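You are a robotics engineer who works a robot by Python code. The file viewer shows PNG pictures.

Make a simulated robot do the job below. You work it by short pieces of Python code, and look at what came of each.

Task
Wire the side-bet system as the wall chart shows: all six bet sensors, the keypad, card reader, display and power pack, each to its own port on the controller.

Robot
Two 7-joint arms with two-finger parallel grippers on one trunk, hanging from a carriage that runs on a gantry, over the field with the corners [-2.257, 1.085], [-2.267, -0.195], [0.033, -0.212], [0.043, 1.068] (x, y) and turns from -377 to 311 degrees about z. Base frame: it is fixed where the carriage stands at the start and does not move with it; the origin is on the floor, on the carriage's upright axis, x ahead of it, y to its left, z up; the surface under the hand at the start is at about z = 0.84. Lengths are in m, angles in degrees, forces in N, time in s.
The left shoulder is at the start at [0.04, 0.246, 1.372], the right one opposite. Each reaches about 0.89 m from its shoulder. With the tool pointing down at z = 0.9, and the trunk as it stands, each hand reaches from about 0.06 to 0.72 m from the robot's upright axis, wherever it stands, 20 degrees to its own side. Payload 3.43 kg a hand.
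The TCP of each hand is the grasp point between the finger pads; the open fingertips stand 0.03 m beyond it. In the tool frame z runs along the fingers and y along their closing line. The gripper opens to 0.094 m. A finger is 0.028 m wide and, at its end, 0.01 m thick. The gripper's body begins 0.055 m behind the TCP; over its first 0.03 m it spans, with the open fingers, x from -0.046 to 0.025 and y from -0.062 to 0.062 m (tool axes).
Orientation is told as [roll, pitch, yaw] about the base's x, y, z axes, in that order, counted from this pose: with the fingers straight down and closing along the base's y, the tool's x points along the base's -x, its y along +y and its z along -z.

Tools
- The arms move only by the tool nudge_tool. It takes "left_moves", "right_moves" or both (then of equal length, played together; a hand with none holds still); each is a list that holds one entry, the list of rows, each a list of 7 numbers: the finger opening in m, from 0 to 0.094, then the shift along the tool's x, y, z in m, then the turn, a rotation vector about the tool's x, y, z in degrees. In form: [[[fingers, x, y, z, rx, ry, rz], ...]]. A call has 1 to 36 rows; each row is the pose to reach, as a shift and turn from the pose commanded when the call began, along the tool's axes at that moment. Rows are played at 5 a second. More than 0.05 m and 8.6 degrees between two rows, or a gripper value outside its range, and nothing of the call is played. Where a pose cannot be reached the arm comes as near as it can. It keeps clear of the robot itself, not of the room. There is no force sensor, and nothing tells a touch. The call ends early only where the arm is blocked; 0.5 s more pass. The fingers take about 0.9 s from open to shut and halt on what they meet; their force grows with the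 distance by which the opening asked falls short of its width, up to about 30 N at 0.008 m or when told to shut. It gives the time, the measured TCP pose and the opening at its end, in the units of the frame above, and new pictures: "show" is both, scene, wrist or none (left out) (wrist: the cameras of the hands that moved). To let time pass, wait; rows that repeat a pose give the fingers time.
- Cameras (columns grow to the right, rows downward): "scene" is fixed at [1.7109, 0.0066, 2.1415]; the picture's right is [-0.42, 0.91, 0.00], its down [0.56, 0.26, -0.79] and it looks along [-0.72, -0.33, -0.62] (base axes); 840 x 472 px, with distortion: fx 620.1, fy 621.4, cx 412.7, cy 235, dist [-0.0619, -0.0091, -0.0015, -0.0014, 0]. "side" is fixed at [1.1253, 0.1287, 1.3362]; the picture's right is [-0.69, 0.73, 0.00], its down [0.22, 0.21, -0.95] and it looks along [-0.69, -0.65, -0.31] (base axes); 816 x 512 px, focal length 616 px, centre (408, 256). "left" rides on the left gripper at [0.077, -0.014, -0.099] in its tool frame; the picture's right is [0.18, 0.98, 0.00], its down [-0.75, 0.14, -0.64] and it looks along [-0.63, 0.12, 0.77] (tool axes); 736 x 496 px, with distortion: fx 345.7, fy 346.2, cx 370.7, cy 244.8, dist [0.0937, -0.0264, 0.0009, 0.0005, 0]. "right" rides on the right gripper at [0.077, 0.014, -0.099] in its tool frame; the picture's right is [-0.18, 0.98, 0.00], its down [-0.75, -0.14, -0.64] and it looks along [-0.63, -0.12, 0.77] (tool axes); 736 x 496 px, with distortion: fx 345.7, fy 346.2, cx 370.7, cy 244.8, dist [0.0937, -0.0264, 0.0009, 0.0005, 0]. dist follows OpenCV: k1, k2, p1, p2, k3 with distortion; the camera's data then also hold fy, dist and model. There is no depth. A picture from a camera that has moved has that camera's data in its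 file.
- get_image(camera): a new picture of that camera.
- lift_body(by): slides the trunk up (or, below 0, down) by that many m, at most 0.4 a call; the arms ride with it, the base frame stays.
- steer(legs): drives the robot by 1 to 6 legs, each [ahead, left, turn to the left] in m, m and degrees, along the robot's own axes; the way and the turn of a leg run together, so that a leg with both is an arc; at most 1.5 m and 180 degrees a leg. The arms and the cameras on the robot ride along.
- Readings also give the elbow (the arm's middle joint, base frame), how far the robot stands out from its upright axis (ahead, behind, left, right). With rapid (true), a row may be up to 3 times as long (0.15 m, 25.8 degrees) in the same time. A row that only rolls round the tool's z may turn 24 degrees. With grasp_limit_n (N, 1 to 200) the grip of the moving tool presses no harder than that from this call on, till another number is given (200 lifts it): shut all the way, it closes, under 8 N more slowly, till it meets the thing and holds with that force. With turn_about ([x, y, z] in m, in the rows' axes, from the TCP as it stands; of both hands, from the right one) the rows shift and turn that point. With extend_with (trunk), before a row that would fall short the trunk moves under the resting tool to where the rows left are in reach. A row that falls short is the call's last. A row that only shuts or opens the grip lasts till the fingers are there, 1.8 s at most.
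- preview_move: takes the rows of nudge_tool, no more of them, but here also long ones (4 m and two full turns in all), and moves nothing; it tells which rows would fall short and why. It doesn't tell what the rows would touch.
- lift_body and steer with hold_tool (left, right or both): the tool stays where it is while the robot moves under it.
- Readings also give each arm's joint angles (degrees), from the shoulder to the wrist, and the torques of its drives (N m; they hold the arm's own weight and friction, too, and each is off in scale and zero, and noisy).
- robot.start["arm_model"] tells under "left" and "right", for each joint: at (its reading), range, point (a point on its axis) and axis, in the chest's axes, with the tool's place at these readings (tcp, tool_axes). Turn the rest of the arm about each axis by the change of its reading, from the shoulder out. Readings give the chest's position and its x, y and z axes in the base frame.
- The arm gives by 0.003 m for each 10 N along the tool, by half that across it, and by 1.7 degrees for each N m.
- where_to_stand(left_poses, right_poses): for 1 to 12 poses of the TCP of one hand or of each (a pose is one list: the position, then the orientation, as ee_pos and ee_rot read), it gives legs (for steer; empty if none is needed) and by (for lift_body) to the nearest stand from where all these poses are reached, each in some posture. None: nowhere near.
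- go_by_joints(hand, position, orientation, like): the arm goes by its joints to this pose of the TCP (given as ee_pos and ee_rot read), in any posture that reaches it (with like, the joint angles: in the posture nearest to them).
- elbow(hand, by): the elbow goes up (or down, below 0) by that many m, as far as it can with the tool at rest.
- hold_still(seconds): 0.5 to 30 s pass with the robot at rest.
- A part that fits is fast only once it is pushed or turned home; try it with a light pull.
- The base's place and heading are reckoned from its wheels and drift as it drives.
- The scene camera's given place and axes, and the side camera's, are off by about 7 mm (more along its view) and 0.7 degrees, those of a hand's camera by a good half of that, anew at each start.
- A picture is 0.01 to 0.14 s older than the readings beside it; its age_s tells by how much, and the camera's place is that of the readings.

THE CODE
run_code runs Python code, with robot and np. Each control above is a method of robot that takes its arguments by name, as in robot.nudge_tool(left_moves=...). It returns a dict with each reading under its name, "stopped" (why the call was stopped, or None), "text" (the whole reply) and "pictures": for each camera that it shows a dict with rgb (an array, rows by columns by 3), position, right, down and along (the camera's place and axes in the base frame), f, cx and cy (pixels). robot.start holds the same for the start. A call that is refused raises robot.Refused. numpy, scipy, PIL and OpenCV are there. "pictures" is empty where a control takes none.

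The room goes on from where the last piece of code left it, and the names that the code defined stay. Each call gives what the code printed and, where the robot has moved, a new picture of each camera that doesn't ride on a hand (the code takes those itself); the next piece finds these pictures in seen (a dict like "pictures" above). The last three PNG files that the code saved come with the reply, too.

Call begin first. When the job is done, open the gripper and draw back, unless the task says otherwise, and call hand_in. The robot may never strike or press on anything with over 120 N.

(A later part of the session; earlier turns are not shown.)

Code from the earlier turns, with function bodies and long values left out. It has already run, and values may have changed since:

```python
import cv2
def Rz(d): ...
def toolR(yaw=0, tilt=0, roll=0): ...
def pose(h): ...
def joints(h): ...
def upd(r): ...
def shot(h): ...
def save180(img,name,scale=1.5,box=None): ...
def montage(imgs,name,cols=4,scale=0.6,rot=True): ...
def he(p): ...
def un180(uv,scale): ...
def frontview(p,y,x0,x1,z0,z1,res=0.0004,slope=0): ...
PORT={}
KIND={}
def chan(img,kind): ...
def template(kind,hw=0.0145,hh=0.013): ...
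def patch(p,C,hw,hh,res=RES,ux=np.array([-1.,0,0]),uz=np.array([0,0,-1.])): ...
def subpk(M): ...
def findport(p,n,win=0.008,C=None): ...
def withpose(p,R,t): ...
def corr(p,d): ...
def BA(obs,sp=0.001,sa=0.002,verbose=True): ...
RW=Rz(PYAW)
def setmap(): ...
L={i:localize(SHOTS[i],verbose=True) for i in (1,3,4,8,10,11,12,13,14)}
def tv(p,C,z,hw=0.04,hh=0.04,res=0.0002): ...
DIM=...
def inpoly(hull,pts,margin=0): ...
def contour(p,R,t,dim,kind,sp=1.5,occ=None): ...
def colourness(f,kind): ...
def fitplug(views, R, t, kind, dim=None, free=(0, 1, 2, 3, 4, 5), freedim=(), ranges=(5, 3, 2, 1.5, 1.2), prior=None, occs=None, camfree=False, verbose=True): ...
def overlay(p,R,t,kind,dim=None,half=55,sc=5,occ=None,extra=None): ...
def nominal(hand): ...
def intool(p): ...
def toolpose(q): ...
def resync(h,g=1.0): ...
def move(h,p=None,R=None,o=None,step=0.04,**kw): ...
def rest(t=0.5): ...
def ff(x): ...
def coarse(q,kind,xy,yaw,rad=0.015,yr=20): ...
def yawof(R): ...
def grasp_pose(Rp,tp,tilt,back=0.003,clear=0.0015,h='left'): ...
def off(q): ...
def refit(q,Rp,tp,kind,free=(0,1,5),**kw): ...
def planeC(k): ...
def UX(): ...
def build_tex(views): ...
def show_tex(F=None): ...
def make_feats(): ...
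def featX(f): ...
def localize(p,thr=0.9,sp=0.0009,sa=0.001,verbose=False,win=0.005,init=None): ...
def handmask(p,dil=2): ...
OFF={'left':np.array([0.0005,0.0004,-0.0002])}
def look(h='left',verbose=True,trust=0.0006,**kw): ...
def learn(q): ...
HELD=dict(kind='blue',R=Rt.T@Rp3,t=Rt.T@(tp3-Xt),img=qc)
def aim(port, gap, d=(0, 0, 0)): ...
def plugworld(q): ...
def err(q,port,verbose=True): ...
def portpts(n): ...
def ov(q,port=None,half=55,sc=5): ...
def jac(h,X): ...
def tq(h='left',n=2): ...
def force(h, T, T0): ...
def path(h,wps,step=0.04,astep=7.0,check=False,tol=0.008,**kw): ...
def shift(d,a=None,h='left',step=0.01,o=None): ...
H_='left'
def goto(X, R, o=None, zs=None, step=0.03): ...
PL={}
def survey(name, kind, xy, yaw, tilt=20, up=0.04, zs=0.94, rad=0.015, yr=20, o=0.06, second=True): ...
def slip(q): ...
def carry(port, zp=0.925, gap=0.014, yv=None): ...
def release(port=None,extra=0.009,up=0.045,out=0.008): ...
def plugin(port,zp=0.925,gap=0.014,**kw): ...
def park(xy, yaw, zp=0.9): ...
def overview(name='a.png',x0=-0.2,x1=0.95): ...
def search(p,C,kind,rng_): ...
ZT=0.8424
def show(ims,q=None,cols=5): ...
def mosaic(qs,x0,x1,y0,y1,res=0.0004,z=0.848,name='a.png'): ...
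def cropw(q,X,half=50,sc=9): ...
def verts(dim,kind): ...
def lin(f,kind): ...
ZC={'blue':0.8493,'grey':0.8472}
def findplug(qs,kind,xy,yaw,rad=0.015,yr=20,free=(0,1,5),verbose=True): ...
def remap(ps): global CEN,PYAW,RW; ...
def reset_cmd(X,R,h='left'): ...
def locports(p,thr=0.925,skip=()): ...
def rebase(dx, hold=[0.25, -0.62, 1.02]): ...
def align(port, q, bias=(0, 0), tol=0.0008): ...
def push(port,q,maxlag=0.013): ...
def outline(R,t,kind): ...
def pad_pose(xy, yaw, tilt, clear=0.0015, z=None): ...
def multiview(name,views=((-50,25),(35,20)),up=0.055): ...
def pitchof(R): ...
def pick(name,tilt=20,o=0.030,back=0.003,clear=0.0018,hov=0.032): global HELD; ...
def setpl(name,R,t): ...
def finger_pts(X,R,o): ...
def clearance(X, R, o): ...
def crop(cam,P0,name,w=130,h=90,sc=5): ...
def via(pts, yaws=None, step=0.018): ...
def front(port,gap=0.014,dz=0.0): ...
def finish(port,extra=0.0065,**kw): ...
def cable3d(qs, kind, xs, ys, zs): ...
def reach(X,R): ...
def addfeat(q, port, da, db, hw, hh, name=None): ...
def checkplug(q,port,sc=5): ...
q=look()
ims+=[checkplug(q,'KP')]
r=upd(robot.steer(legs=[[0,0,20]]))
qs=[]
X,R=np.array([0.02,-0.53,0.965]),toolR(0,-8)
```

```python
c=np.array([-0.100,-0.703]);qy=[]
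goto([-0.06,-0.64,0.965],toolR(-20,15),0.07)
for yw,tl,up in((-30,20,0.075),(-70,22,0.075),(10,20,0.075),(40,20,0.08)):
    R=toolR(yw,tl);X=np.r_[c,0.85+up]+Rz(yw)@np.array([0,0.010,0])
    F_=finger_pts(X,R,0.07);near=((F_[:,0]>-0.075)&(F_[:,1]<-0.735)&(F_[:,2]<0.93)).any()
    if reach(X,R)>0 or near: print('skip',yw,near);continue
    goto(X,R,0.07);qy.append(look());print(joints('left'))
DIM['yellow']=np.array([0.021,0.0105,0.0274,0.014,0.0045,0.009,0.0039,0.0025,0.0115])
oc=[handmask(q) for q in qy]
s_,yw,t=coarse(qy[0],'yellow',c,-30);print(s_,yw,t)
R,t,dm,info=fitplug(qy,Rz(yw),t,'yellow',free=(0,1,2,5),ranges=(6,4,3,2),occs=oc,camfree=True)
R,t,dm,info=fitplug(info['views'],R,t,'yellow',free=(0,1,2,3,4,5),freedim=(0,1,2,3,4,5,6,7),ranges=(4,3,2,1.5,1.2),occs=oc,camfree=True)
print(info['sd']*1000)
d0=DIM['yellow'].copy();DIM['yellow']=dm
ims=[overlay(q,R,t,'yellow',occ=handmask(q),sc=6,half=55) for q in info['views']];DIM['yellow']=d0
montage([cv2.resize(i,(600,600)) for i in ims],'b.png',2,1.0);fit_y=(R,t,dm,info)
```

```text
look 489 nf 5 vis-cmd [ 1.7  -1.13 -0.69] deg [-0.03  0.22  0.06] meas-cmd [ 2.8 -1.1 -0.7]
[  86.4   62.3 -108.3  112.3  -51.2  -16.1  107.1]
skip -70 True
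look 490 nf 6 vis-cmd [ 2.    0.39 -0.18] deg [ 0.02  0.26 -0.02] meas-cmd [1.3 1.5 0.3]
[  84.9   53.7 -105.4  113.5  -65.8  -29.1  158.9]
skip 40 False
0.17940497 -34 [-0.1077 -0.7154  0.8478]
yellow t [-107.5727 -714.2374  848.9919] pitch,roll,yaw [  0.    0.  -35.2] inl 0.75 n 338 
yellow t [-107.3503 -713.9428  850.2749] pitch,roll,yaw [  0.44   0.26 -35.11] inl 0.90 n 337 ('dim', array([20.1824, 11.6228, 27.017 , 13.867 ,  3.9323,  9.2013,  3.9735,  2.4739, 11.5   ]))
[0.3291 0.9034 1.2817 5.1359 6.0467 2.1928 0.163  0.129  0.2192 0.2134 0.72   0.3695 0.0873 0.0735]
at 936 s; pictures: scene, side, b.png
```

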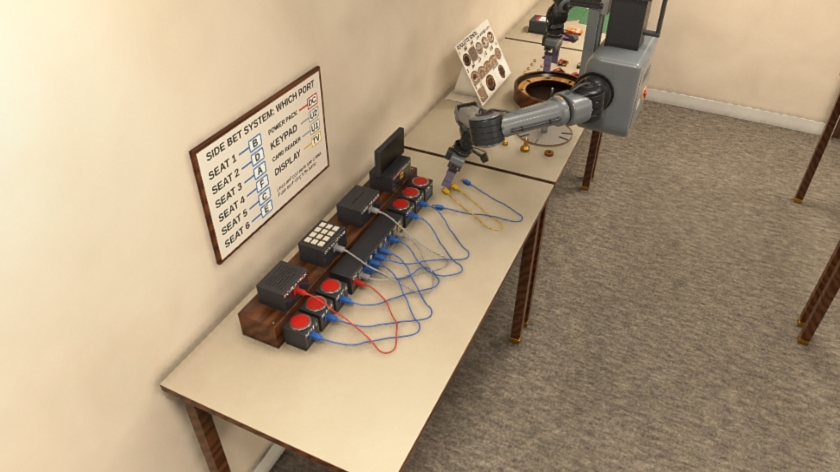

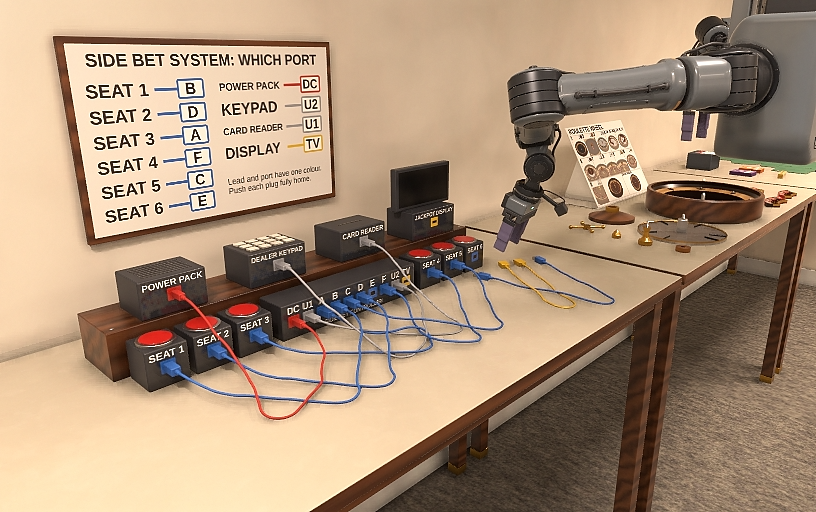

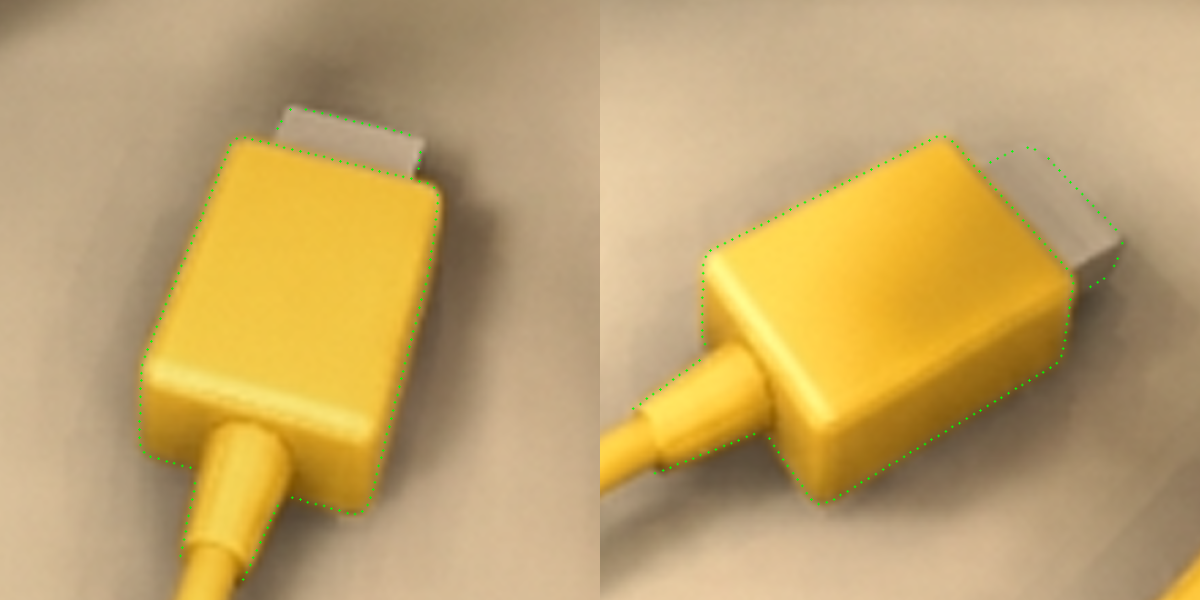

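```python
DIM['yellow']=fit_y[2]*1.011;DIM['yellow'][8]=0.0115;ZC['yellow']=ZT+DIM['yellow'][1]/2+0.0002;print(DIM['yellow'],ZC)
goto([-0.095,-0.69,0.93],toolR(-35,20),0.05)
q,im=survey('yL','yellow',(-0.0995,-0.703),-35,zs=0.92,o=0.05)
ims=pick('yL',tilt=18,o=0.031,back=0.003,clear=0.0017);print(joints('left'))
q=via([[-0.10,-0.705,0.885],[-0.06,-0.675,0.915],[0.17,-0.675,0.915],front('TV',0.03,0.025),front('TV',0.018,0.003)],[-35,-20,None,None,None],step=0.016)
print(joints('left'));err(q,'TV')
show([im]+ims+[ov(q,'TV',sc=4)],q);crop('side',[0.08,-0.60,0.87],'c.png',w=130,h=80,sc=5)
```

```text
[0.0204 0.0118 0.0273 0.014  0.004  0.0093 0.004  0.0025 0.0115] {'blue': 0.8493, 'grey': 0.8472, 'red': np.float64(0.8483503685451838), 'yellow': np.float64(0.8484753277212527)}
look 491 nf 7 vis-cmd [-1.95 -0.07 -0.92] deg [-0.06  0.13 -0.05] meas-cmd [ 1.  -1.2 -1.7]
yellow t [-107.7179 -714.3854  848.4753] pitch,roll,yaw [  0.     0.   -35.22] inl 0.93 n 165 
yellow t [-107.8507 -714.6052  848.1473] pitch,roll,yaw [  0.3    0.9  -35.25] inl 0.97 n 164 
look 492 nf 7 vis-cmd [-1.72  0.56 -1.05] deg [-0.17  0.33  0.12] meas-cmd [ 0.5  0.1 -1.4]
yellow t [-107.6434 -714.2576  848.4753] pitch,roll,yaw [  0.     0.   -35.21] inl 0.87 n 164 
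look 493 nf 4 vis-cmd [-3.08  1.17  0.17] deg [-0.21  0.31  0.14] meas-cmd [-1.3  0.5  0.4]
yellow t [-107.0378 -714.6574  848.4753] pitch,roll,yaw [  0.     0.   -34.56] inl 0.52 n 163 
yellow t [-109.2897 -713.8744  848.809 ] pitch,roll,yaw [ -0.01   0.13 -35.08] inl 0.86 n 71 
  open 0.0197 held t [-13.18  -0.92  32.27] before [-12.8   -0.92  32.14]
[  79.4   58.4 -108.6  105.3  -46.5  -15.8   98.2]
look 495 nf 10 vis-cmd [ 0.63  0.55 -0.91] deg [-0.01 -0.05  0.01] meas-cmd [ 1.   0.4 -0.7]
  slip [-0.14 -0.25  0.88]
[  80.4   81.3 -105.5   85.2  -46.8   -1.6   96.5]
  tip-port mm (side,out,up) [ 3.74 17.41  1.93] deg [-0.01 -0.05  0.01]
at 951 s; pictures: scene, side, b.png, a.png, c.png
```

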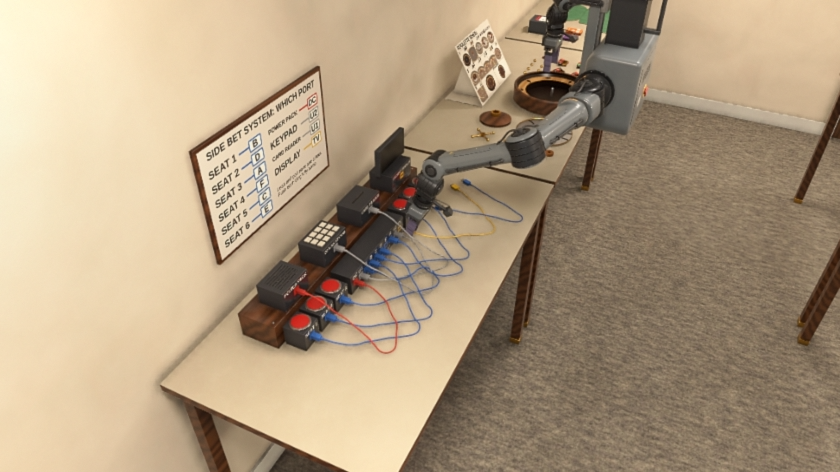

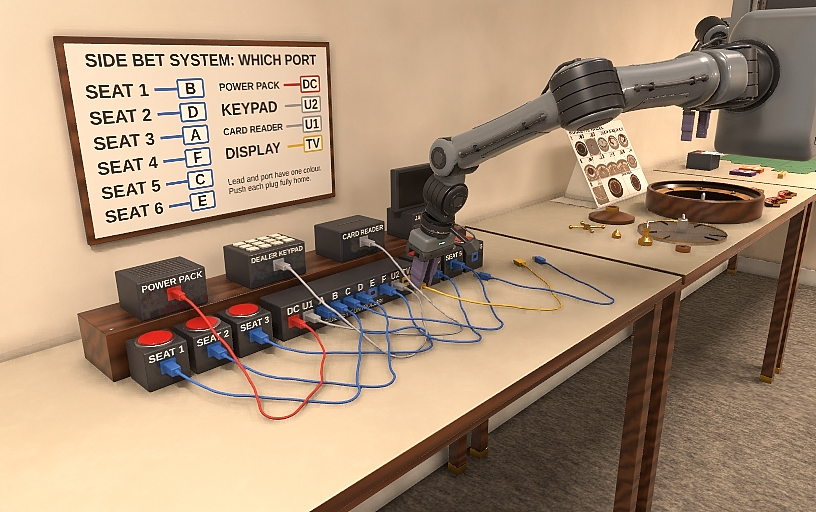

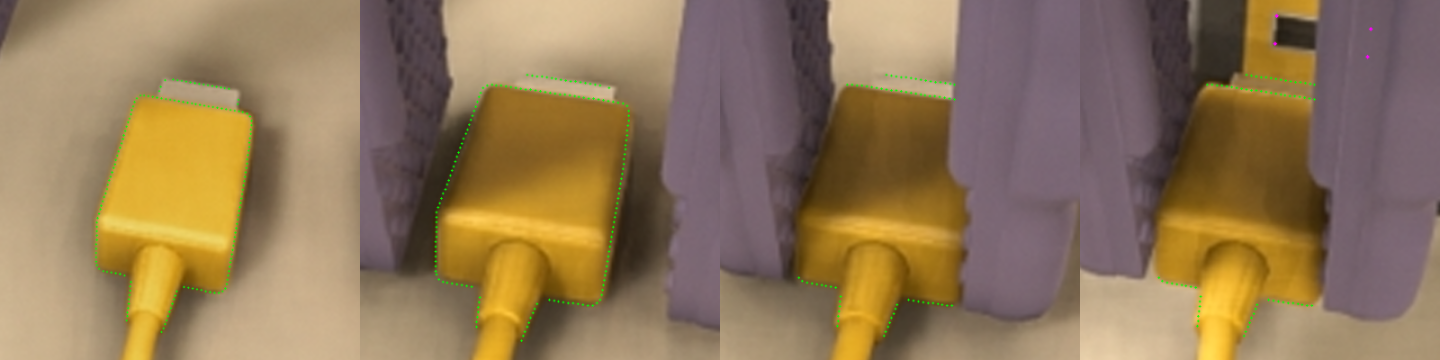

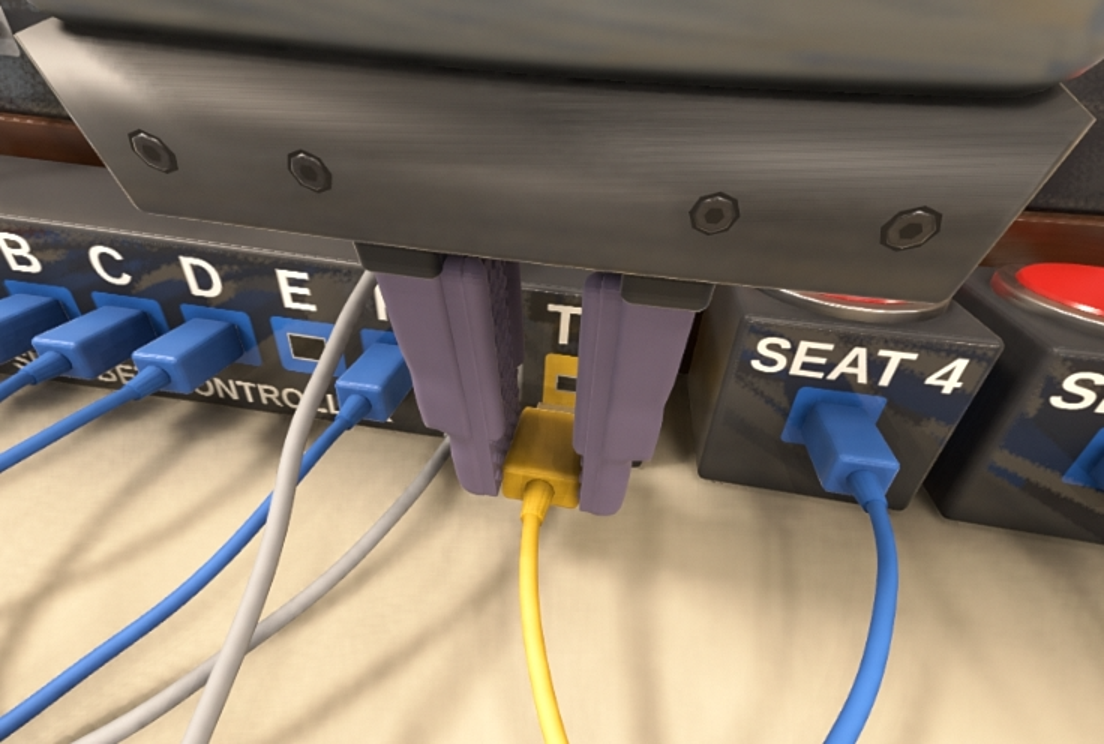

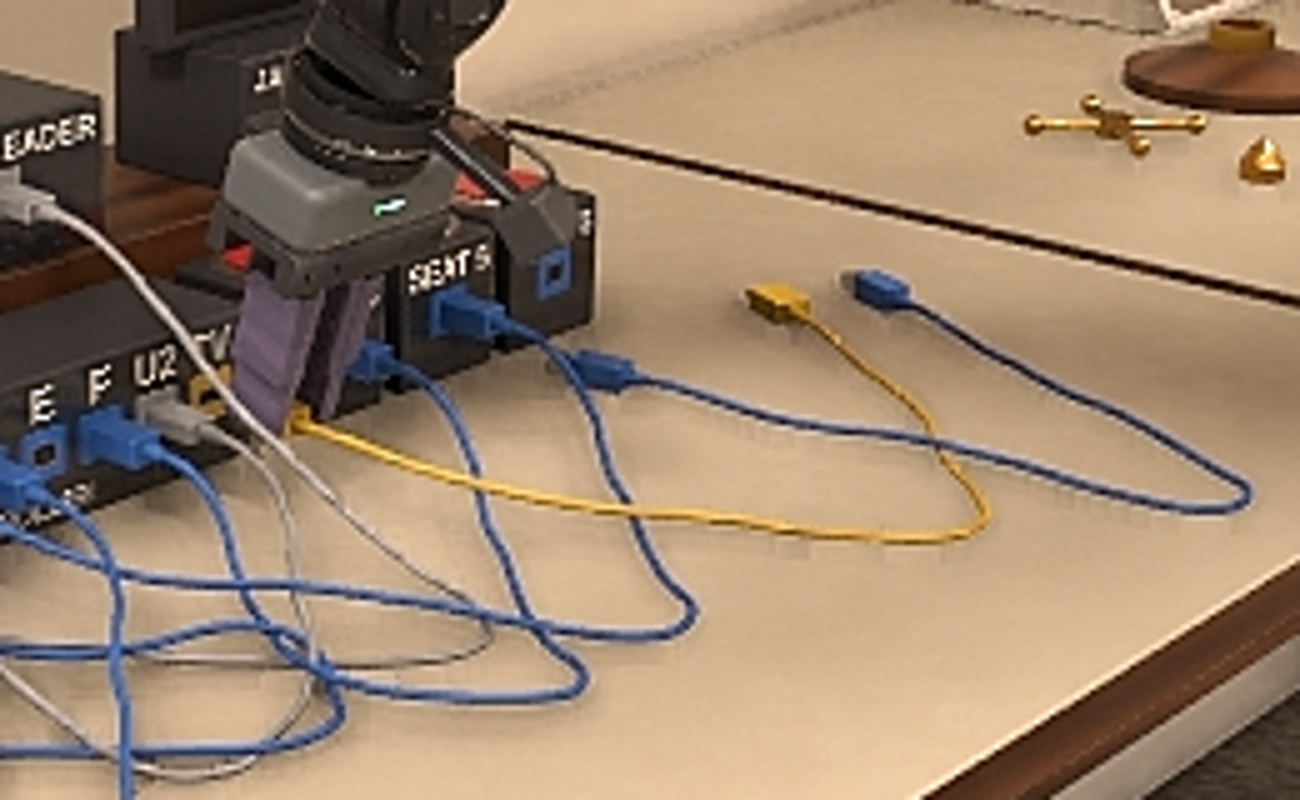

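```python
def redepth(qb,name):
    P_=PL[name];kind=P_['kind']
    Ra,ta,_,ia=refit(qb,P_['R'],P_['t'],kind,free=(0,1,5));Rb,tb,_,ib=refit(qb,Ra,ta,kind,free=(0,1,2,5))
    Rb,tb,_,ib=refit(qb,Rb,tb,kind,free=(0,1,2,5))
    C0=np.array(qb['position']);k=np.linalg.norm(tb-C0)/np.linalg.norm(ta-C0);Xt,Rt=toolpose(qb);c=Rt.T@(C0-Xt)
    t=c+(HELD['t']-c)*k;t[1]=HELD['t'][1];print('k',k,HELD['t']*1000,'->',t*1000);return t
t_=redepth(L[493],'yL');HELD['t']=t_
X,R=aim('TV',-0.0093);print(clearance(X,R,0.0197),clearance(X,R,0.026))
home,q,ims=finish('TV',extra=0.0055);show(ims,q)
```

```text
yellow t [-107.0397 -714.6504  848.4753] pitch,roll,yaw [  0.     0.   -34.58] inl 0.52 n 163 
yellow t [-108.3778 -716.3632  846.7622] pitch,roll,yaw [  0.     0.   -35.07] inl 0.76 n 161 
yellow t [-108.3663 -716.3581  846.7728] pitch,roll,yaw [  0.     0.   -35.05] inl 0.78 n 161 
k 1.0172652493368322 [-13.1781  -0.9174  32.266 ] -> [-14.6933  -0.9174  34.5237]
{'face': np.float64(5.1), 'U2': np.float64(5.8)} {'face': np.float64(5.1), 'U2': np.float64(2.7)}
look 496 nf 11 vis-cmd [ 0.07 -0.49 -0.66] deg [-0.04 -0.01 -0.07] meas-cmd [-0.2 -0.9  0.1]
  tip-port mm (side,out,up) [-0.59 11.93  0.28] deg [-0.04 -0.01 -0.07]
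look 497 nf 12 vis-cmd [ 0.89 -0.5  -0.7 ] deg [-0.1   0.   -0.06] meas-cmd [ 1.  -0.9 -0.1]
  tip-port mm (side,out,up) [0.78 6.95 0.02] deg [-0.1   0.   -0.06]
look 498 nf 12 vis-cmd [ 0.32  0.32 -0.74] deg [ 0.   -0.02 -0.04] meas-cmd [ 1.2 -0.7 -0. ]
  tip-port mm (side,out,up) [-0.17  4.32 -0.06] deg [ 0.   -0.02 -0.04]
  push nf 10 tip [-0.28 -2.55 -1.07] deg [ 0.1  0.  -0.1] lag 0.4 F [ 0.  -0.6  2.4] slip [-0.24 -0.03  0.87]
  push nf 11 tip [ 0.11 -4.37 -1.15] deg [ 0.6 -0.1  0. ] lag 2.3 F [ 0.2 -2.2  4.6] slip [-0.19 -0.03  0.87]
  push nf 9 tip [ 0.03 -6.18 -1.18] deg [ 0.6 -0.  -0. ] lag 4.5 F [ 1.3 -5.2  1.5] slip [-0.21 -0.03  0.87]
  push nf 8 tip [  0.1  -10.27  -1.22] deg [ 0.6  0.  -0.1] lag 4.4 F [ 1.5 -5.7  1.5] slip [-0.28 -0.02  0.88]
  push nf 8 tip [  0.05 -10.95  -1.3 ] deg [ 0.8  0.1 -0.1] lag 7.7 F [ 3.1 -8.7  0. ] slip [-0.3  -0.04  0.88]
  push nf 8 tip [  0.05 -10.97  -1.36] deg [ 1.1  0.2 -0.1] lag 11.5 F [  4.2 -13.2  -2.1] slip [-0.3  -0.01  0.89]
look 505 nf 8 vis-cmd [ 0.43  0.13 -1.8 ] deg [ 0.07 -0.16  0.08] meas-cmd [ 0.3 -1.2 -1.9]
  tip-port mm (side,out,up) [  0.07 -10.98  -1.17] deg [ 0.07 -0.16  0.08]
  HOME TV
at 966 s; pictures: scene, side, b.png, a.png
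```

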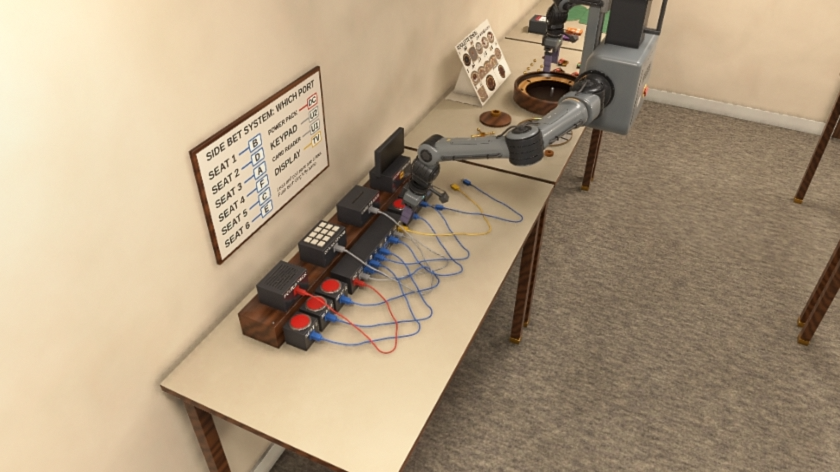

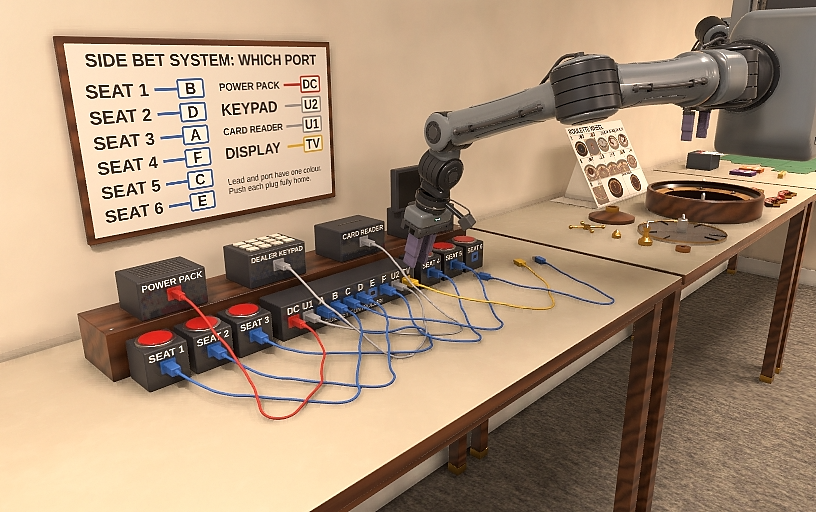

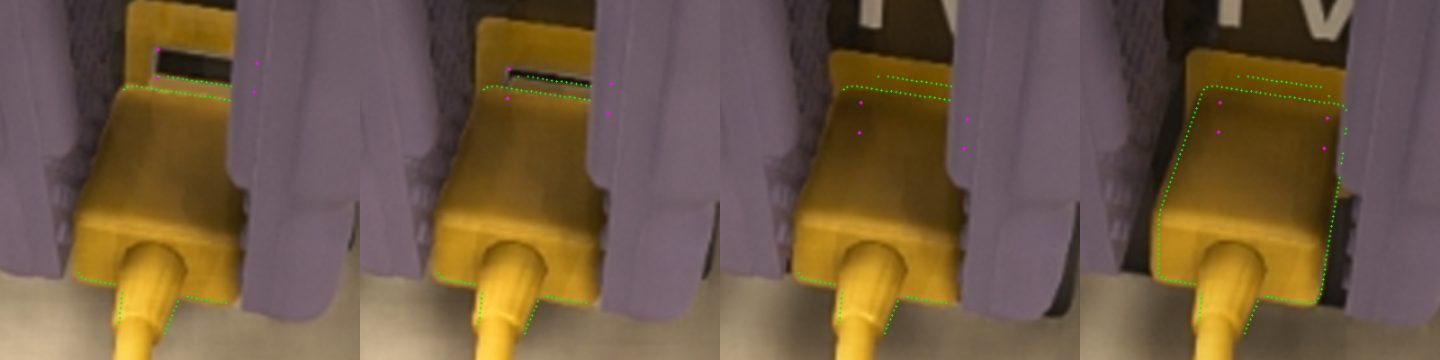

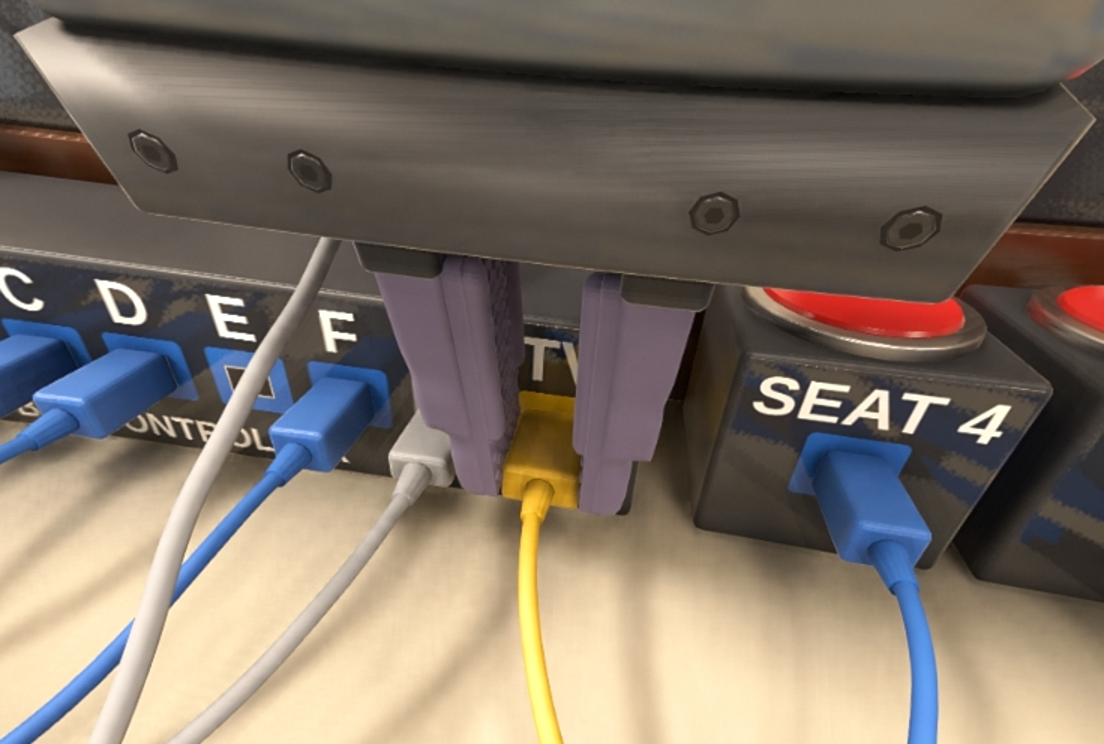

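```python
DIM['yellow'][[0,1,2,3,4,6,7]]*=0.988
goto([0.19,-0.67,0.965],toolR(0,20),0.03)
goto([0.01,-0.66,0.96],toolR(8,20),0.05)
q,im=survey('b6L','blue',(0.007,-0.687),8,zs=0.94,o=0.05)
X,Rg=grasp_pose(PL['b6L']['R'],PL['b6L']['t'],20)
for dz in (0,0.016,0.032): print(dz,clearance(X+[0,0,dz],Rg,0.026))
ims=pick('b6L',o=0.026)
X,R=aim('E',-0.025);print(reach(X-OFF[H_],R))
q=via([[0.008,-0.695,0.89],[0.04,-0.655,0.94],[0.16,-0.655,0.94]],[8,None,None])
crop('side',[0.05,-0.58,0.87],'c.png',w=130,h=80,sc=5);show([im]+ims,q)
```

```text
look 507 nf 7 vis-cmd [ 1.79 -0.87  0.38] deg [ 0.02 -0.07 -0.16] meas-cmd [ 0.7 -0.7  0.4]
blue t [   8.3392 -698.9361  849.3   ] pitch,roll,yaw [0.   0.   8.61] inl 0.96 n 162 
blue t [   8.2181 -698.3955  849.8731] pitch,roll,yaw [ 0.36 -0.08  8.69] inl 0.95 n 163 
0 {'face': np.float64(43.1), 'S5': np.float64(11.7)}
0.016 {'face': np.float64(43.1)}
0.032 {'face': np.float64(43.1)}
look 508 nf 2 vis-cmd [ 1.75 -0.21 -1.  ] deg [-0.03 -0.15  0.1 ] meas-cmd [ 1.5  0.2 -0.2]
blue t [   8.2511 -698.9044  849.3   ] pitch,roll,yaw [0.   0.   8.74] inl 0.79 n 155 
look 509 nf 0 vis-cmd [ 1.51 -0.75  0.03] deg [-0.06 -0.21 -0.03] meas-cmd [ 1.1  0.8 -1.1]
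blue t [   8.492  -699.9855  850.3158] pitch,roll,yaw [0.   0.   7.98] inl 0.79 n 154 
blue t [   8.2249 -700.2051  850.3142] pitch,roll,yaw [-0.   -0.2   8.71] inl 0.78 n 50 
  open 0.0151 held t [-15.2   -0.92  30.47] before [-15.04  -0.92  30.41]
0
look 511 nf 22 vis-cmd [-1.03  1.92 -1.65] deg [0.15 0.09 0.  ] meas-cmd [-1.3  2.1 -2.2]
  slip [ 0.05 -0.13  0.92]
at 980 s; pictures: scene, side, c.png, b.png, a.png
```

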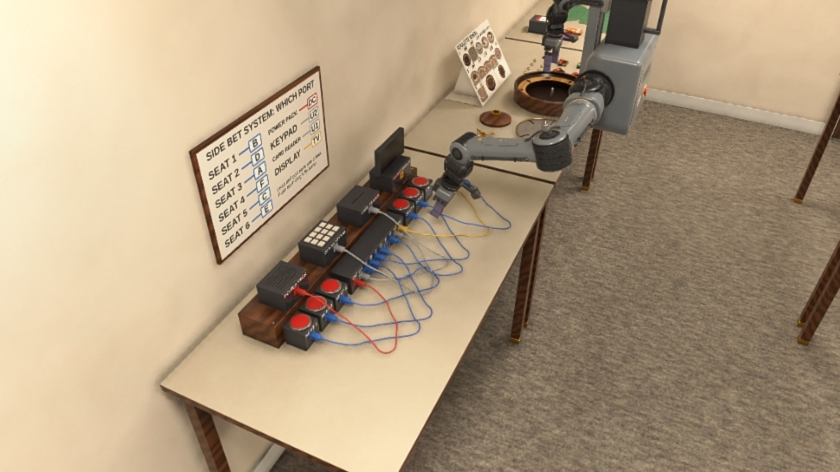

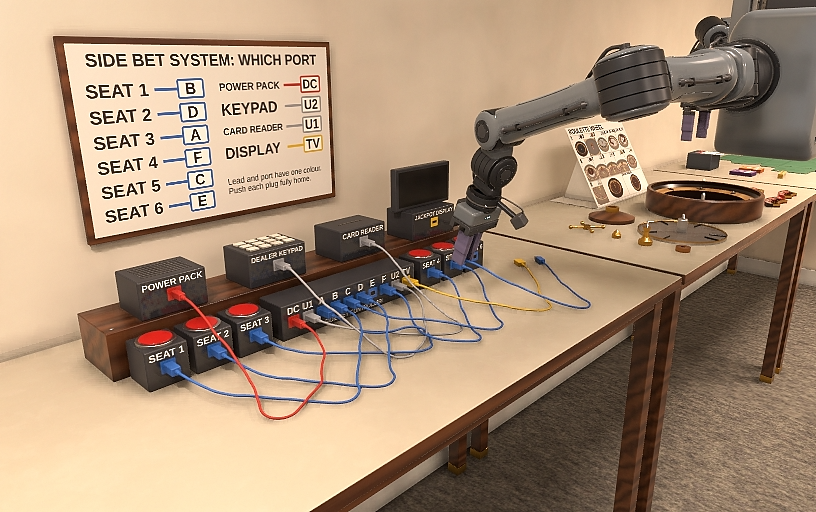

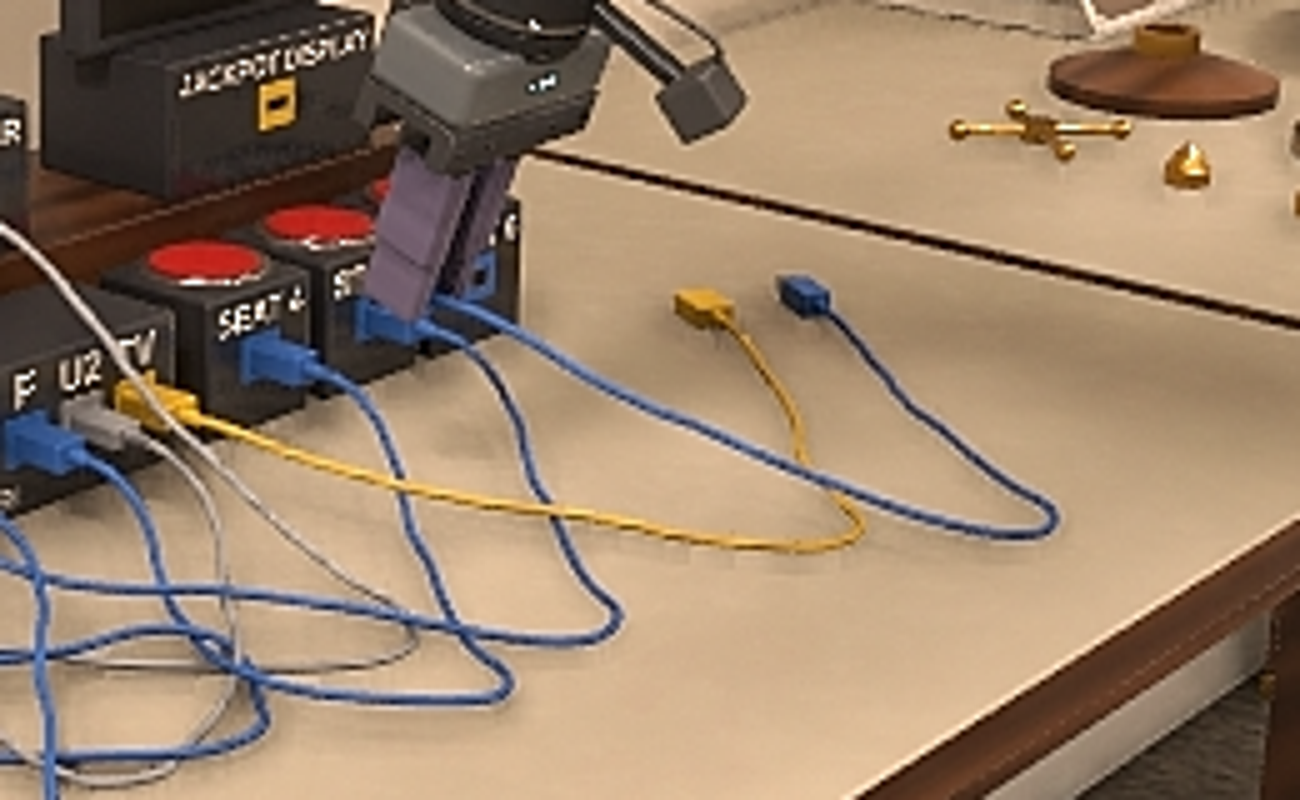

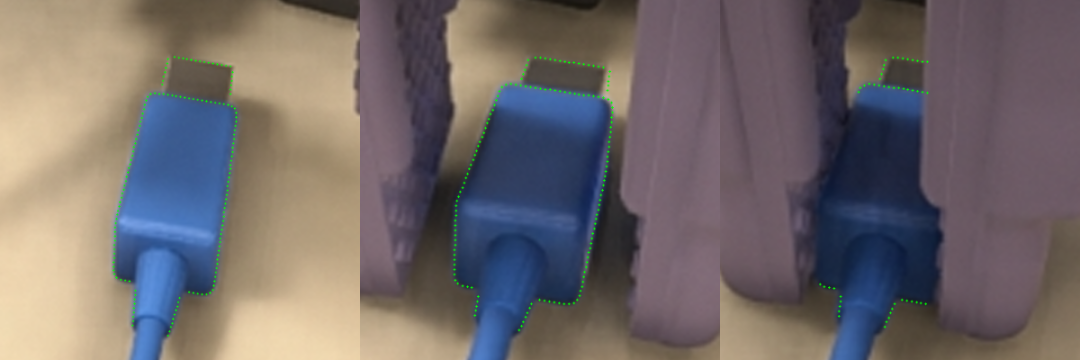

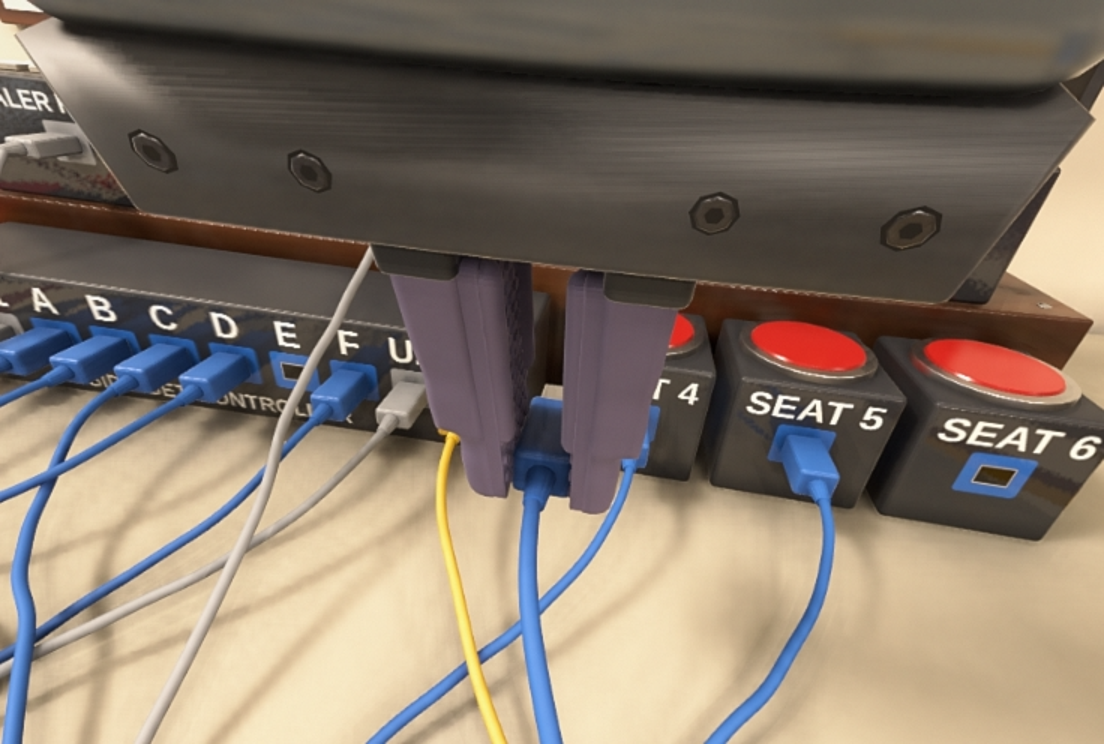

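```python
q=via([[0.305,-0.65,0.94],[0.311,-0.69,0.93],front('E',0.016,0.03),front('E',0.016,0.005)],step=0.014)
print(joints('left'));err(q,'E')
crop('side',[0.05,-0.58,0.87],'c.png',w=130,h=80,sc=5);show([ov(q,'E',sc=4)],q)
```

```text
look 512 nf 7 vis-cmd [-0.45  2.1   0.35] deg [-0.19  0.01 -0.04] meas-cmd [-0.   2.6 -0. ]
  slip [ 0.15 -0.21  0.9 ]
[ 70.2  80.3 -96.2  67.1 -44.5   9.4  83.7]
  tip-port mm (side,out,up) [ 0.55 16.1   7.12] deg [-0.19  0.01 -0.04]
at 985 s; pictures: scene, side, c.png, b.png, a.png
```

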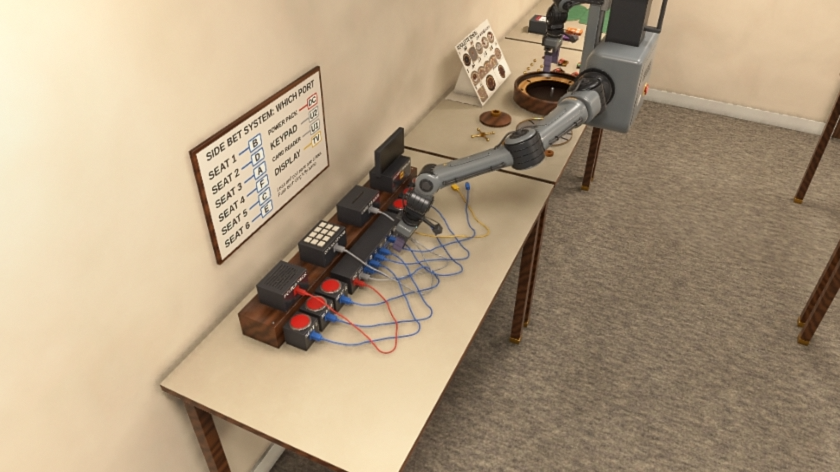

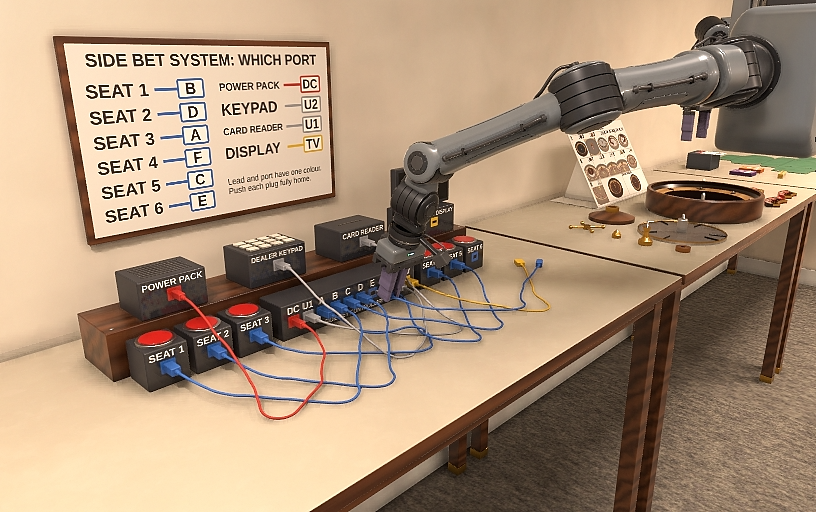

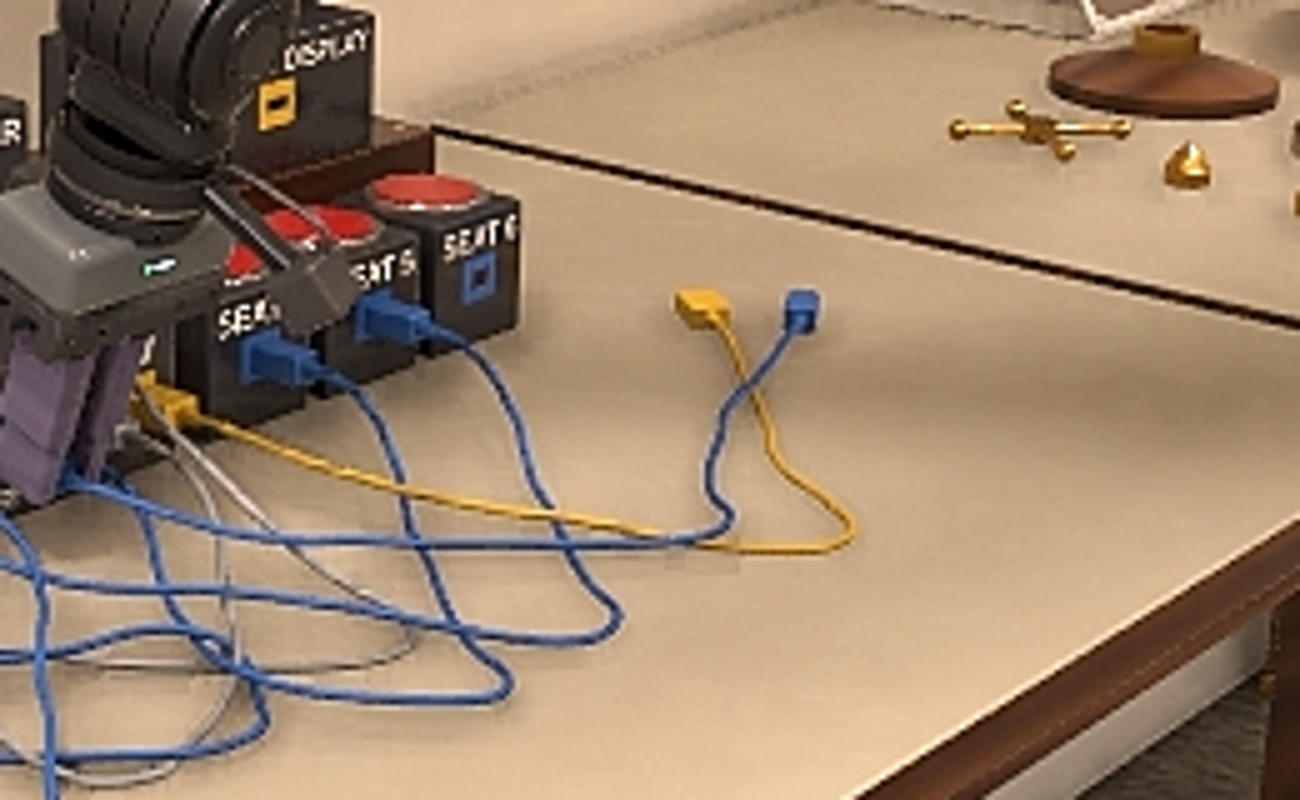

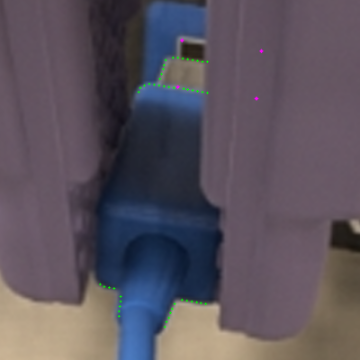

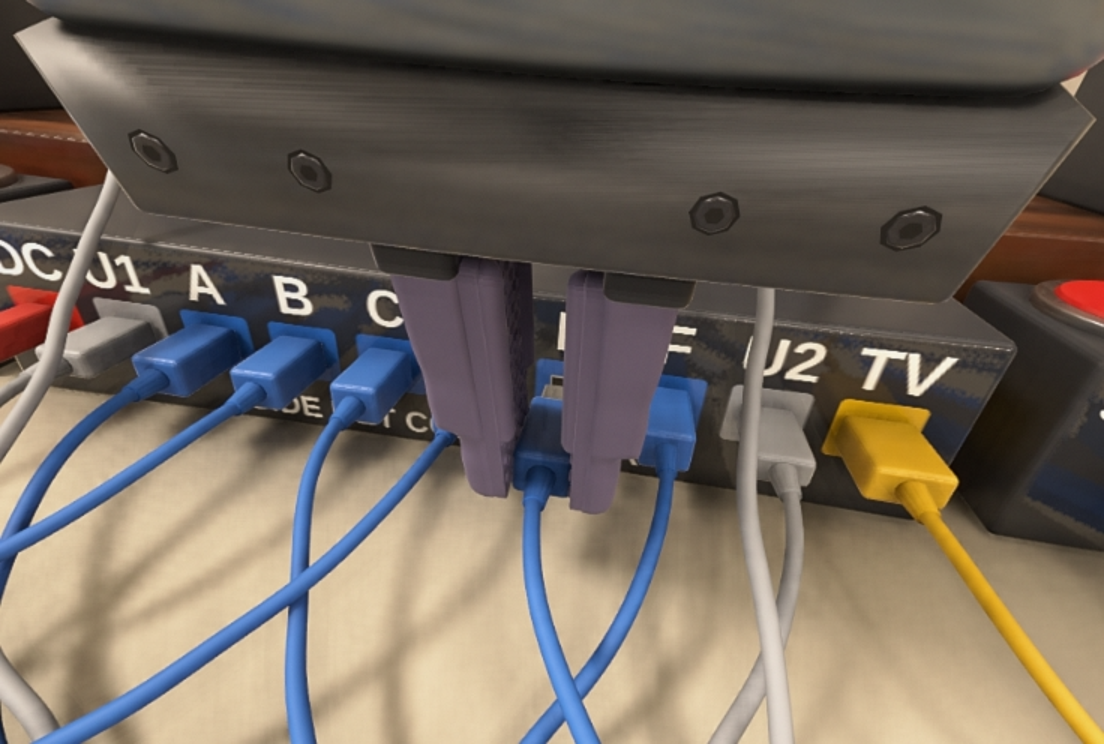

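```python
home,q,ims=finish('E',extra=0.0058);show(ims,q)
```

```text
look 513 nf 6 vis-cmd [ 0.42  0.75 -0.28] deg [-0.25 -0.02 -0.  ] meas-cmd [ 0.8 -0.1 -1.1]
  tip-port mm (side,out,up) [ 0.89 11.55 -0.47] deg [-0.25 -0.02 -0.  ]
look 514 nf 7 vis-cmd [-0.29  0.02  0.07] deg [-0.13  0.01 -0.06] meas-cmd [-0.6 -0.5  0.2]
  tip-port mm (side,out,up) [-0.75  6.21  0.42] deg [-0.13  0.01 -0.06]
look 515 nf 7 vis-cmd [-0.02  0.14 -0.16] deg [-0.2   0.01 -0.06] meas-cmd [-1.4 -0.8  0.2]
  tip-port mm (side,out,up) [-0.12  3.18  0.08] deg [-0.2   0.01 -0.06]
  push nf 7 tip [-0.08 -1.81  0.11] deg [-0.1  0.  -0. ] lag 1.1 F [ 0.3 -1.7 -0.9] slip [ 0.15 -0.29  0.91]
  push nf 7 tip [ 0.09 -5.22  0.12] deg [ 0.1  0.1 -0.2] lag 1.7 F [ 1.3 -2.9 -0.6] slip [ 0.17 -0.32  0.91]
  push nf 7 tip [ 0.17 -6.22  0.13] deg [ 0.1  0.1 -0.2] lag 4.6 F [ 1.9 -5.6 -2. ] slip [ 0.09 -0.29  0.92]
  push nf 7 tip [  0.09 -11.01   0.06] deg [ 0.1  0.2 -0.2] lag 3.9 F [ 2.5 -6.5 -4.2] slip [ 0.14 -0.34  0.91]
  push nf 6 tip [  0.15 -11.34   0.01] deg [ 0.6  0.3 -0.2] lag 7.3 F [  4.1 -10.9  -4.9] slip [ 0.14 -0.32  0.92]
look 521 nf 7 vis-cmd [ 0.27 -0.3  -0.06] deg [-0.13  0.03 -0.09] meas-cmd [ 0.9 -1.8  1.4]
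  tip-port mm (side,out,up) [  0.14 -11.38   0.12] deg [-0.13  0.03 -0.09]
  HOME E
at 998 s; pictures: scene, side, b.png, a.png
```

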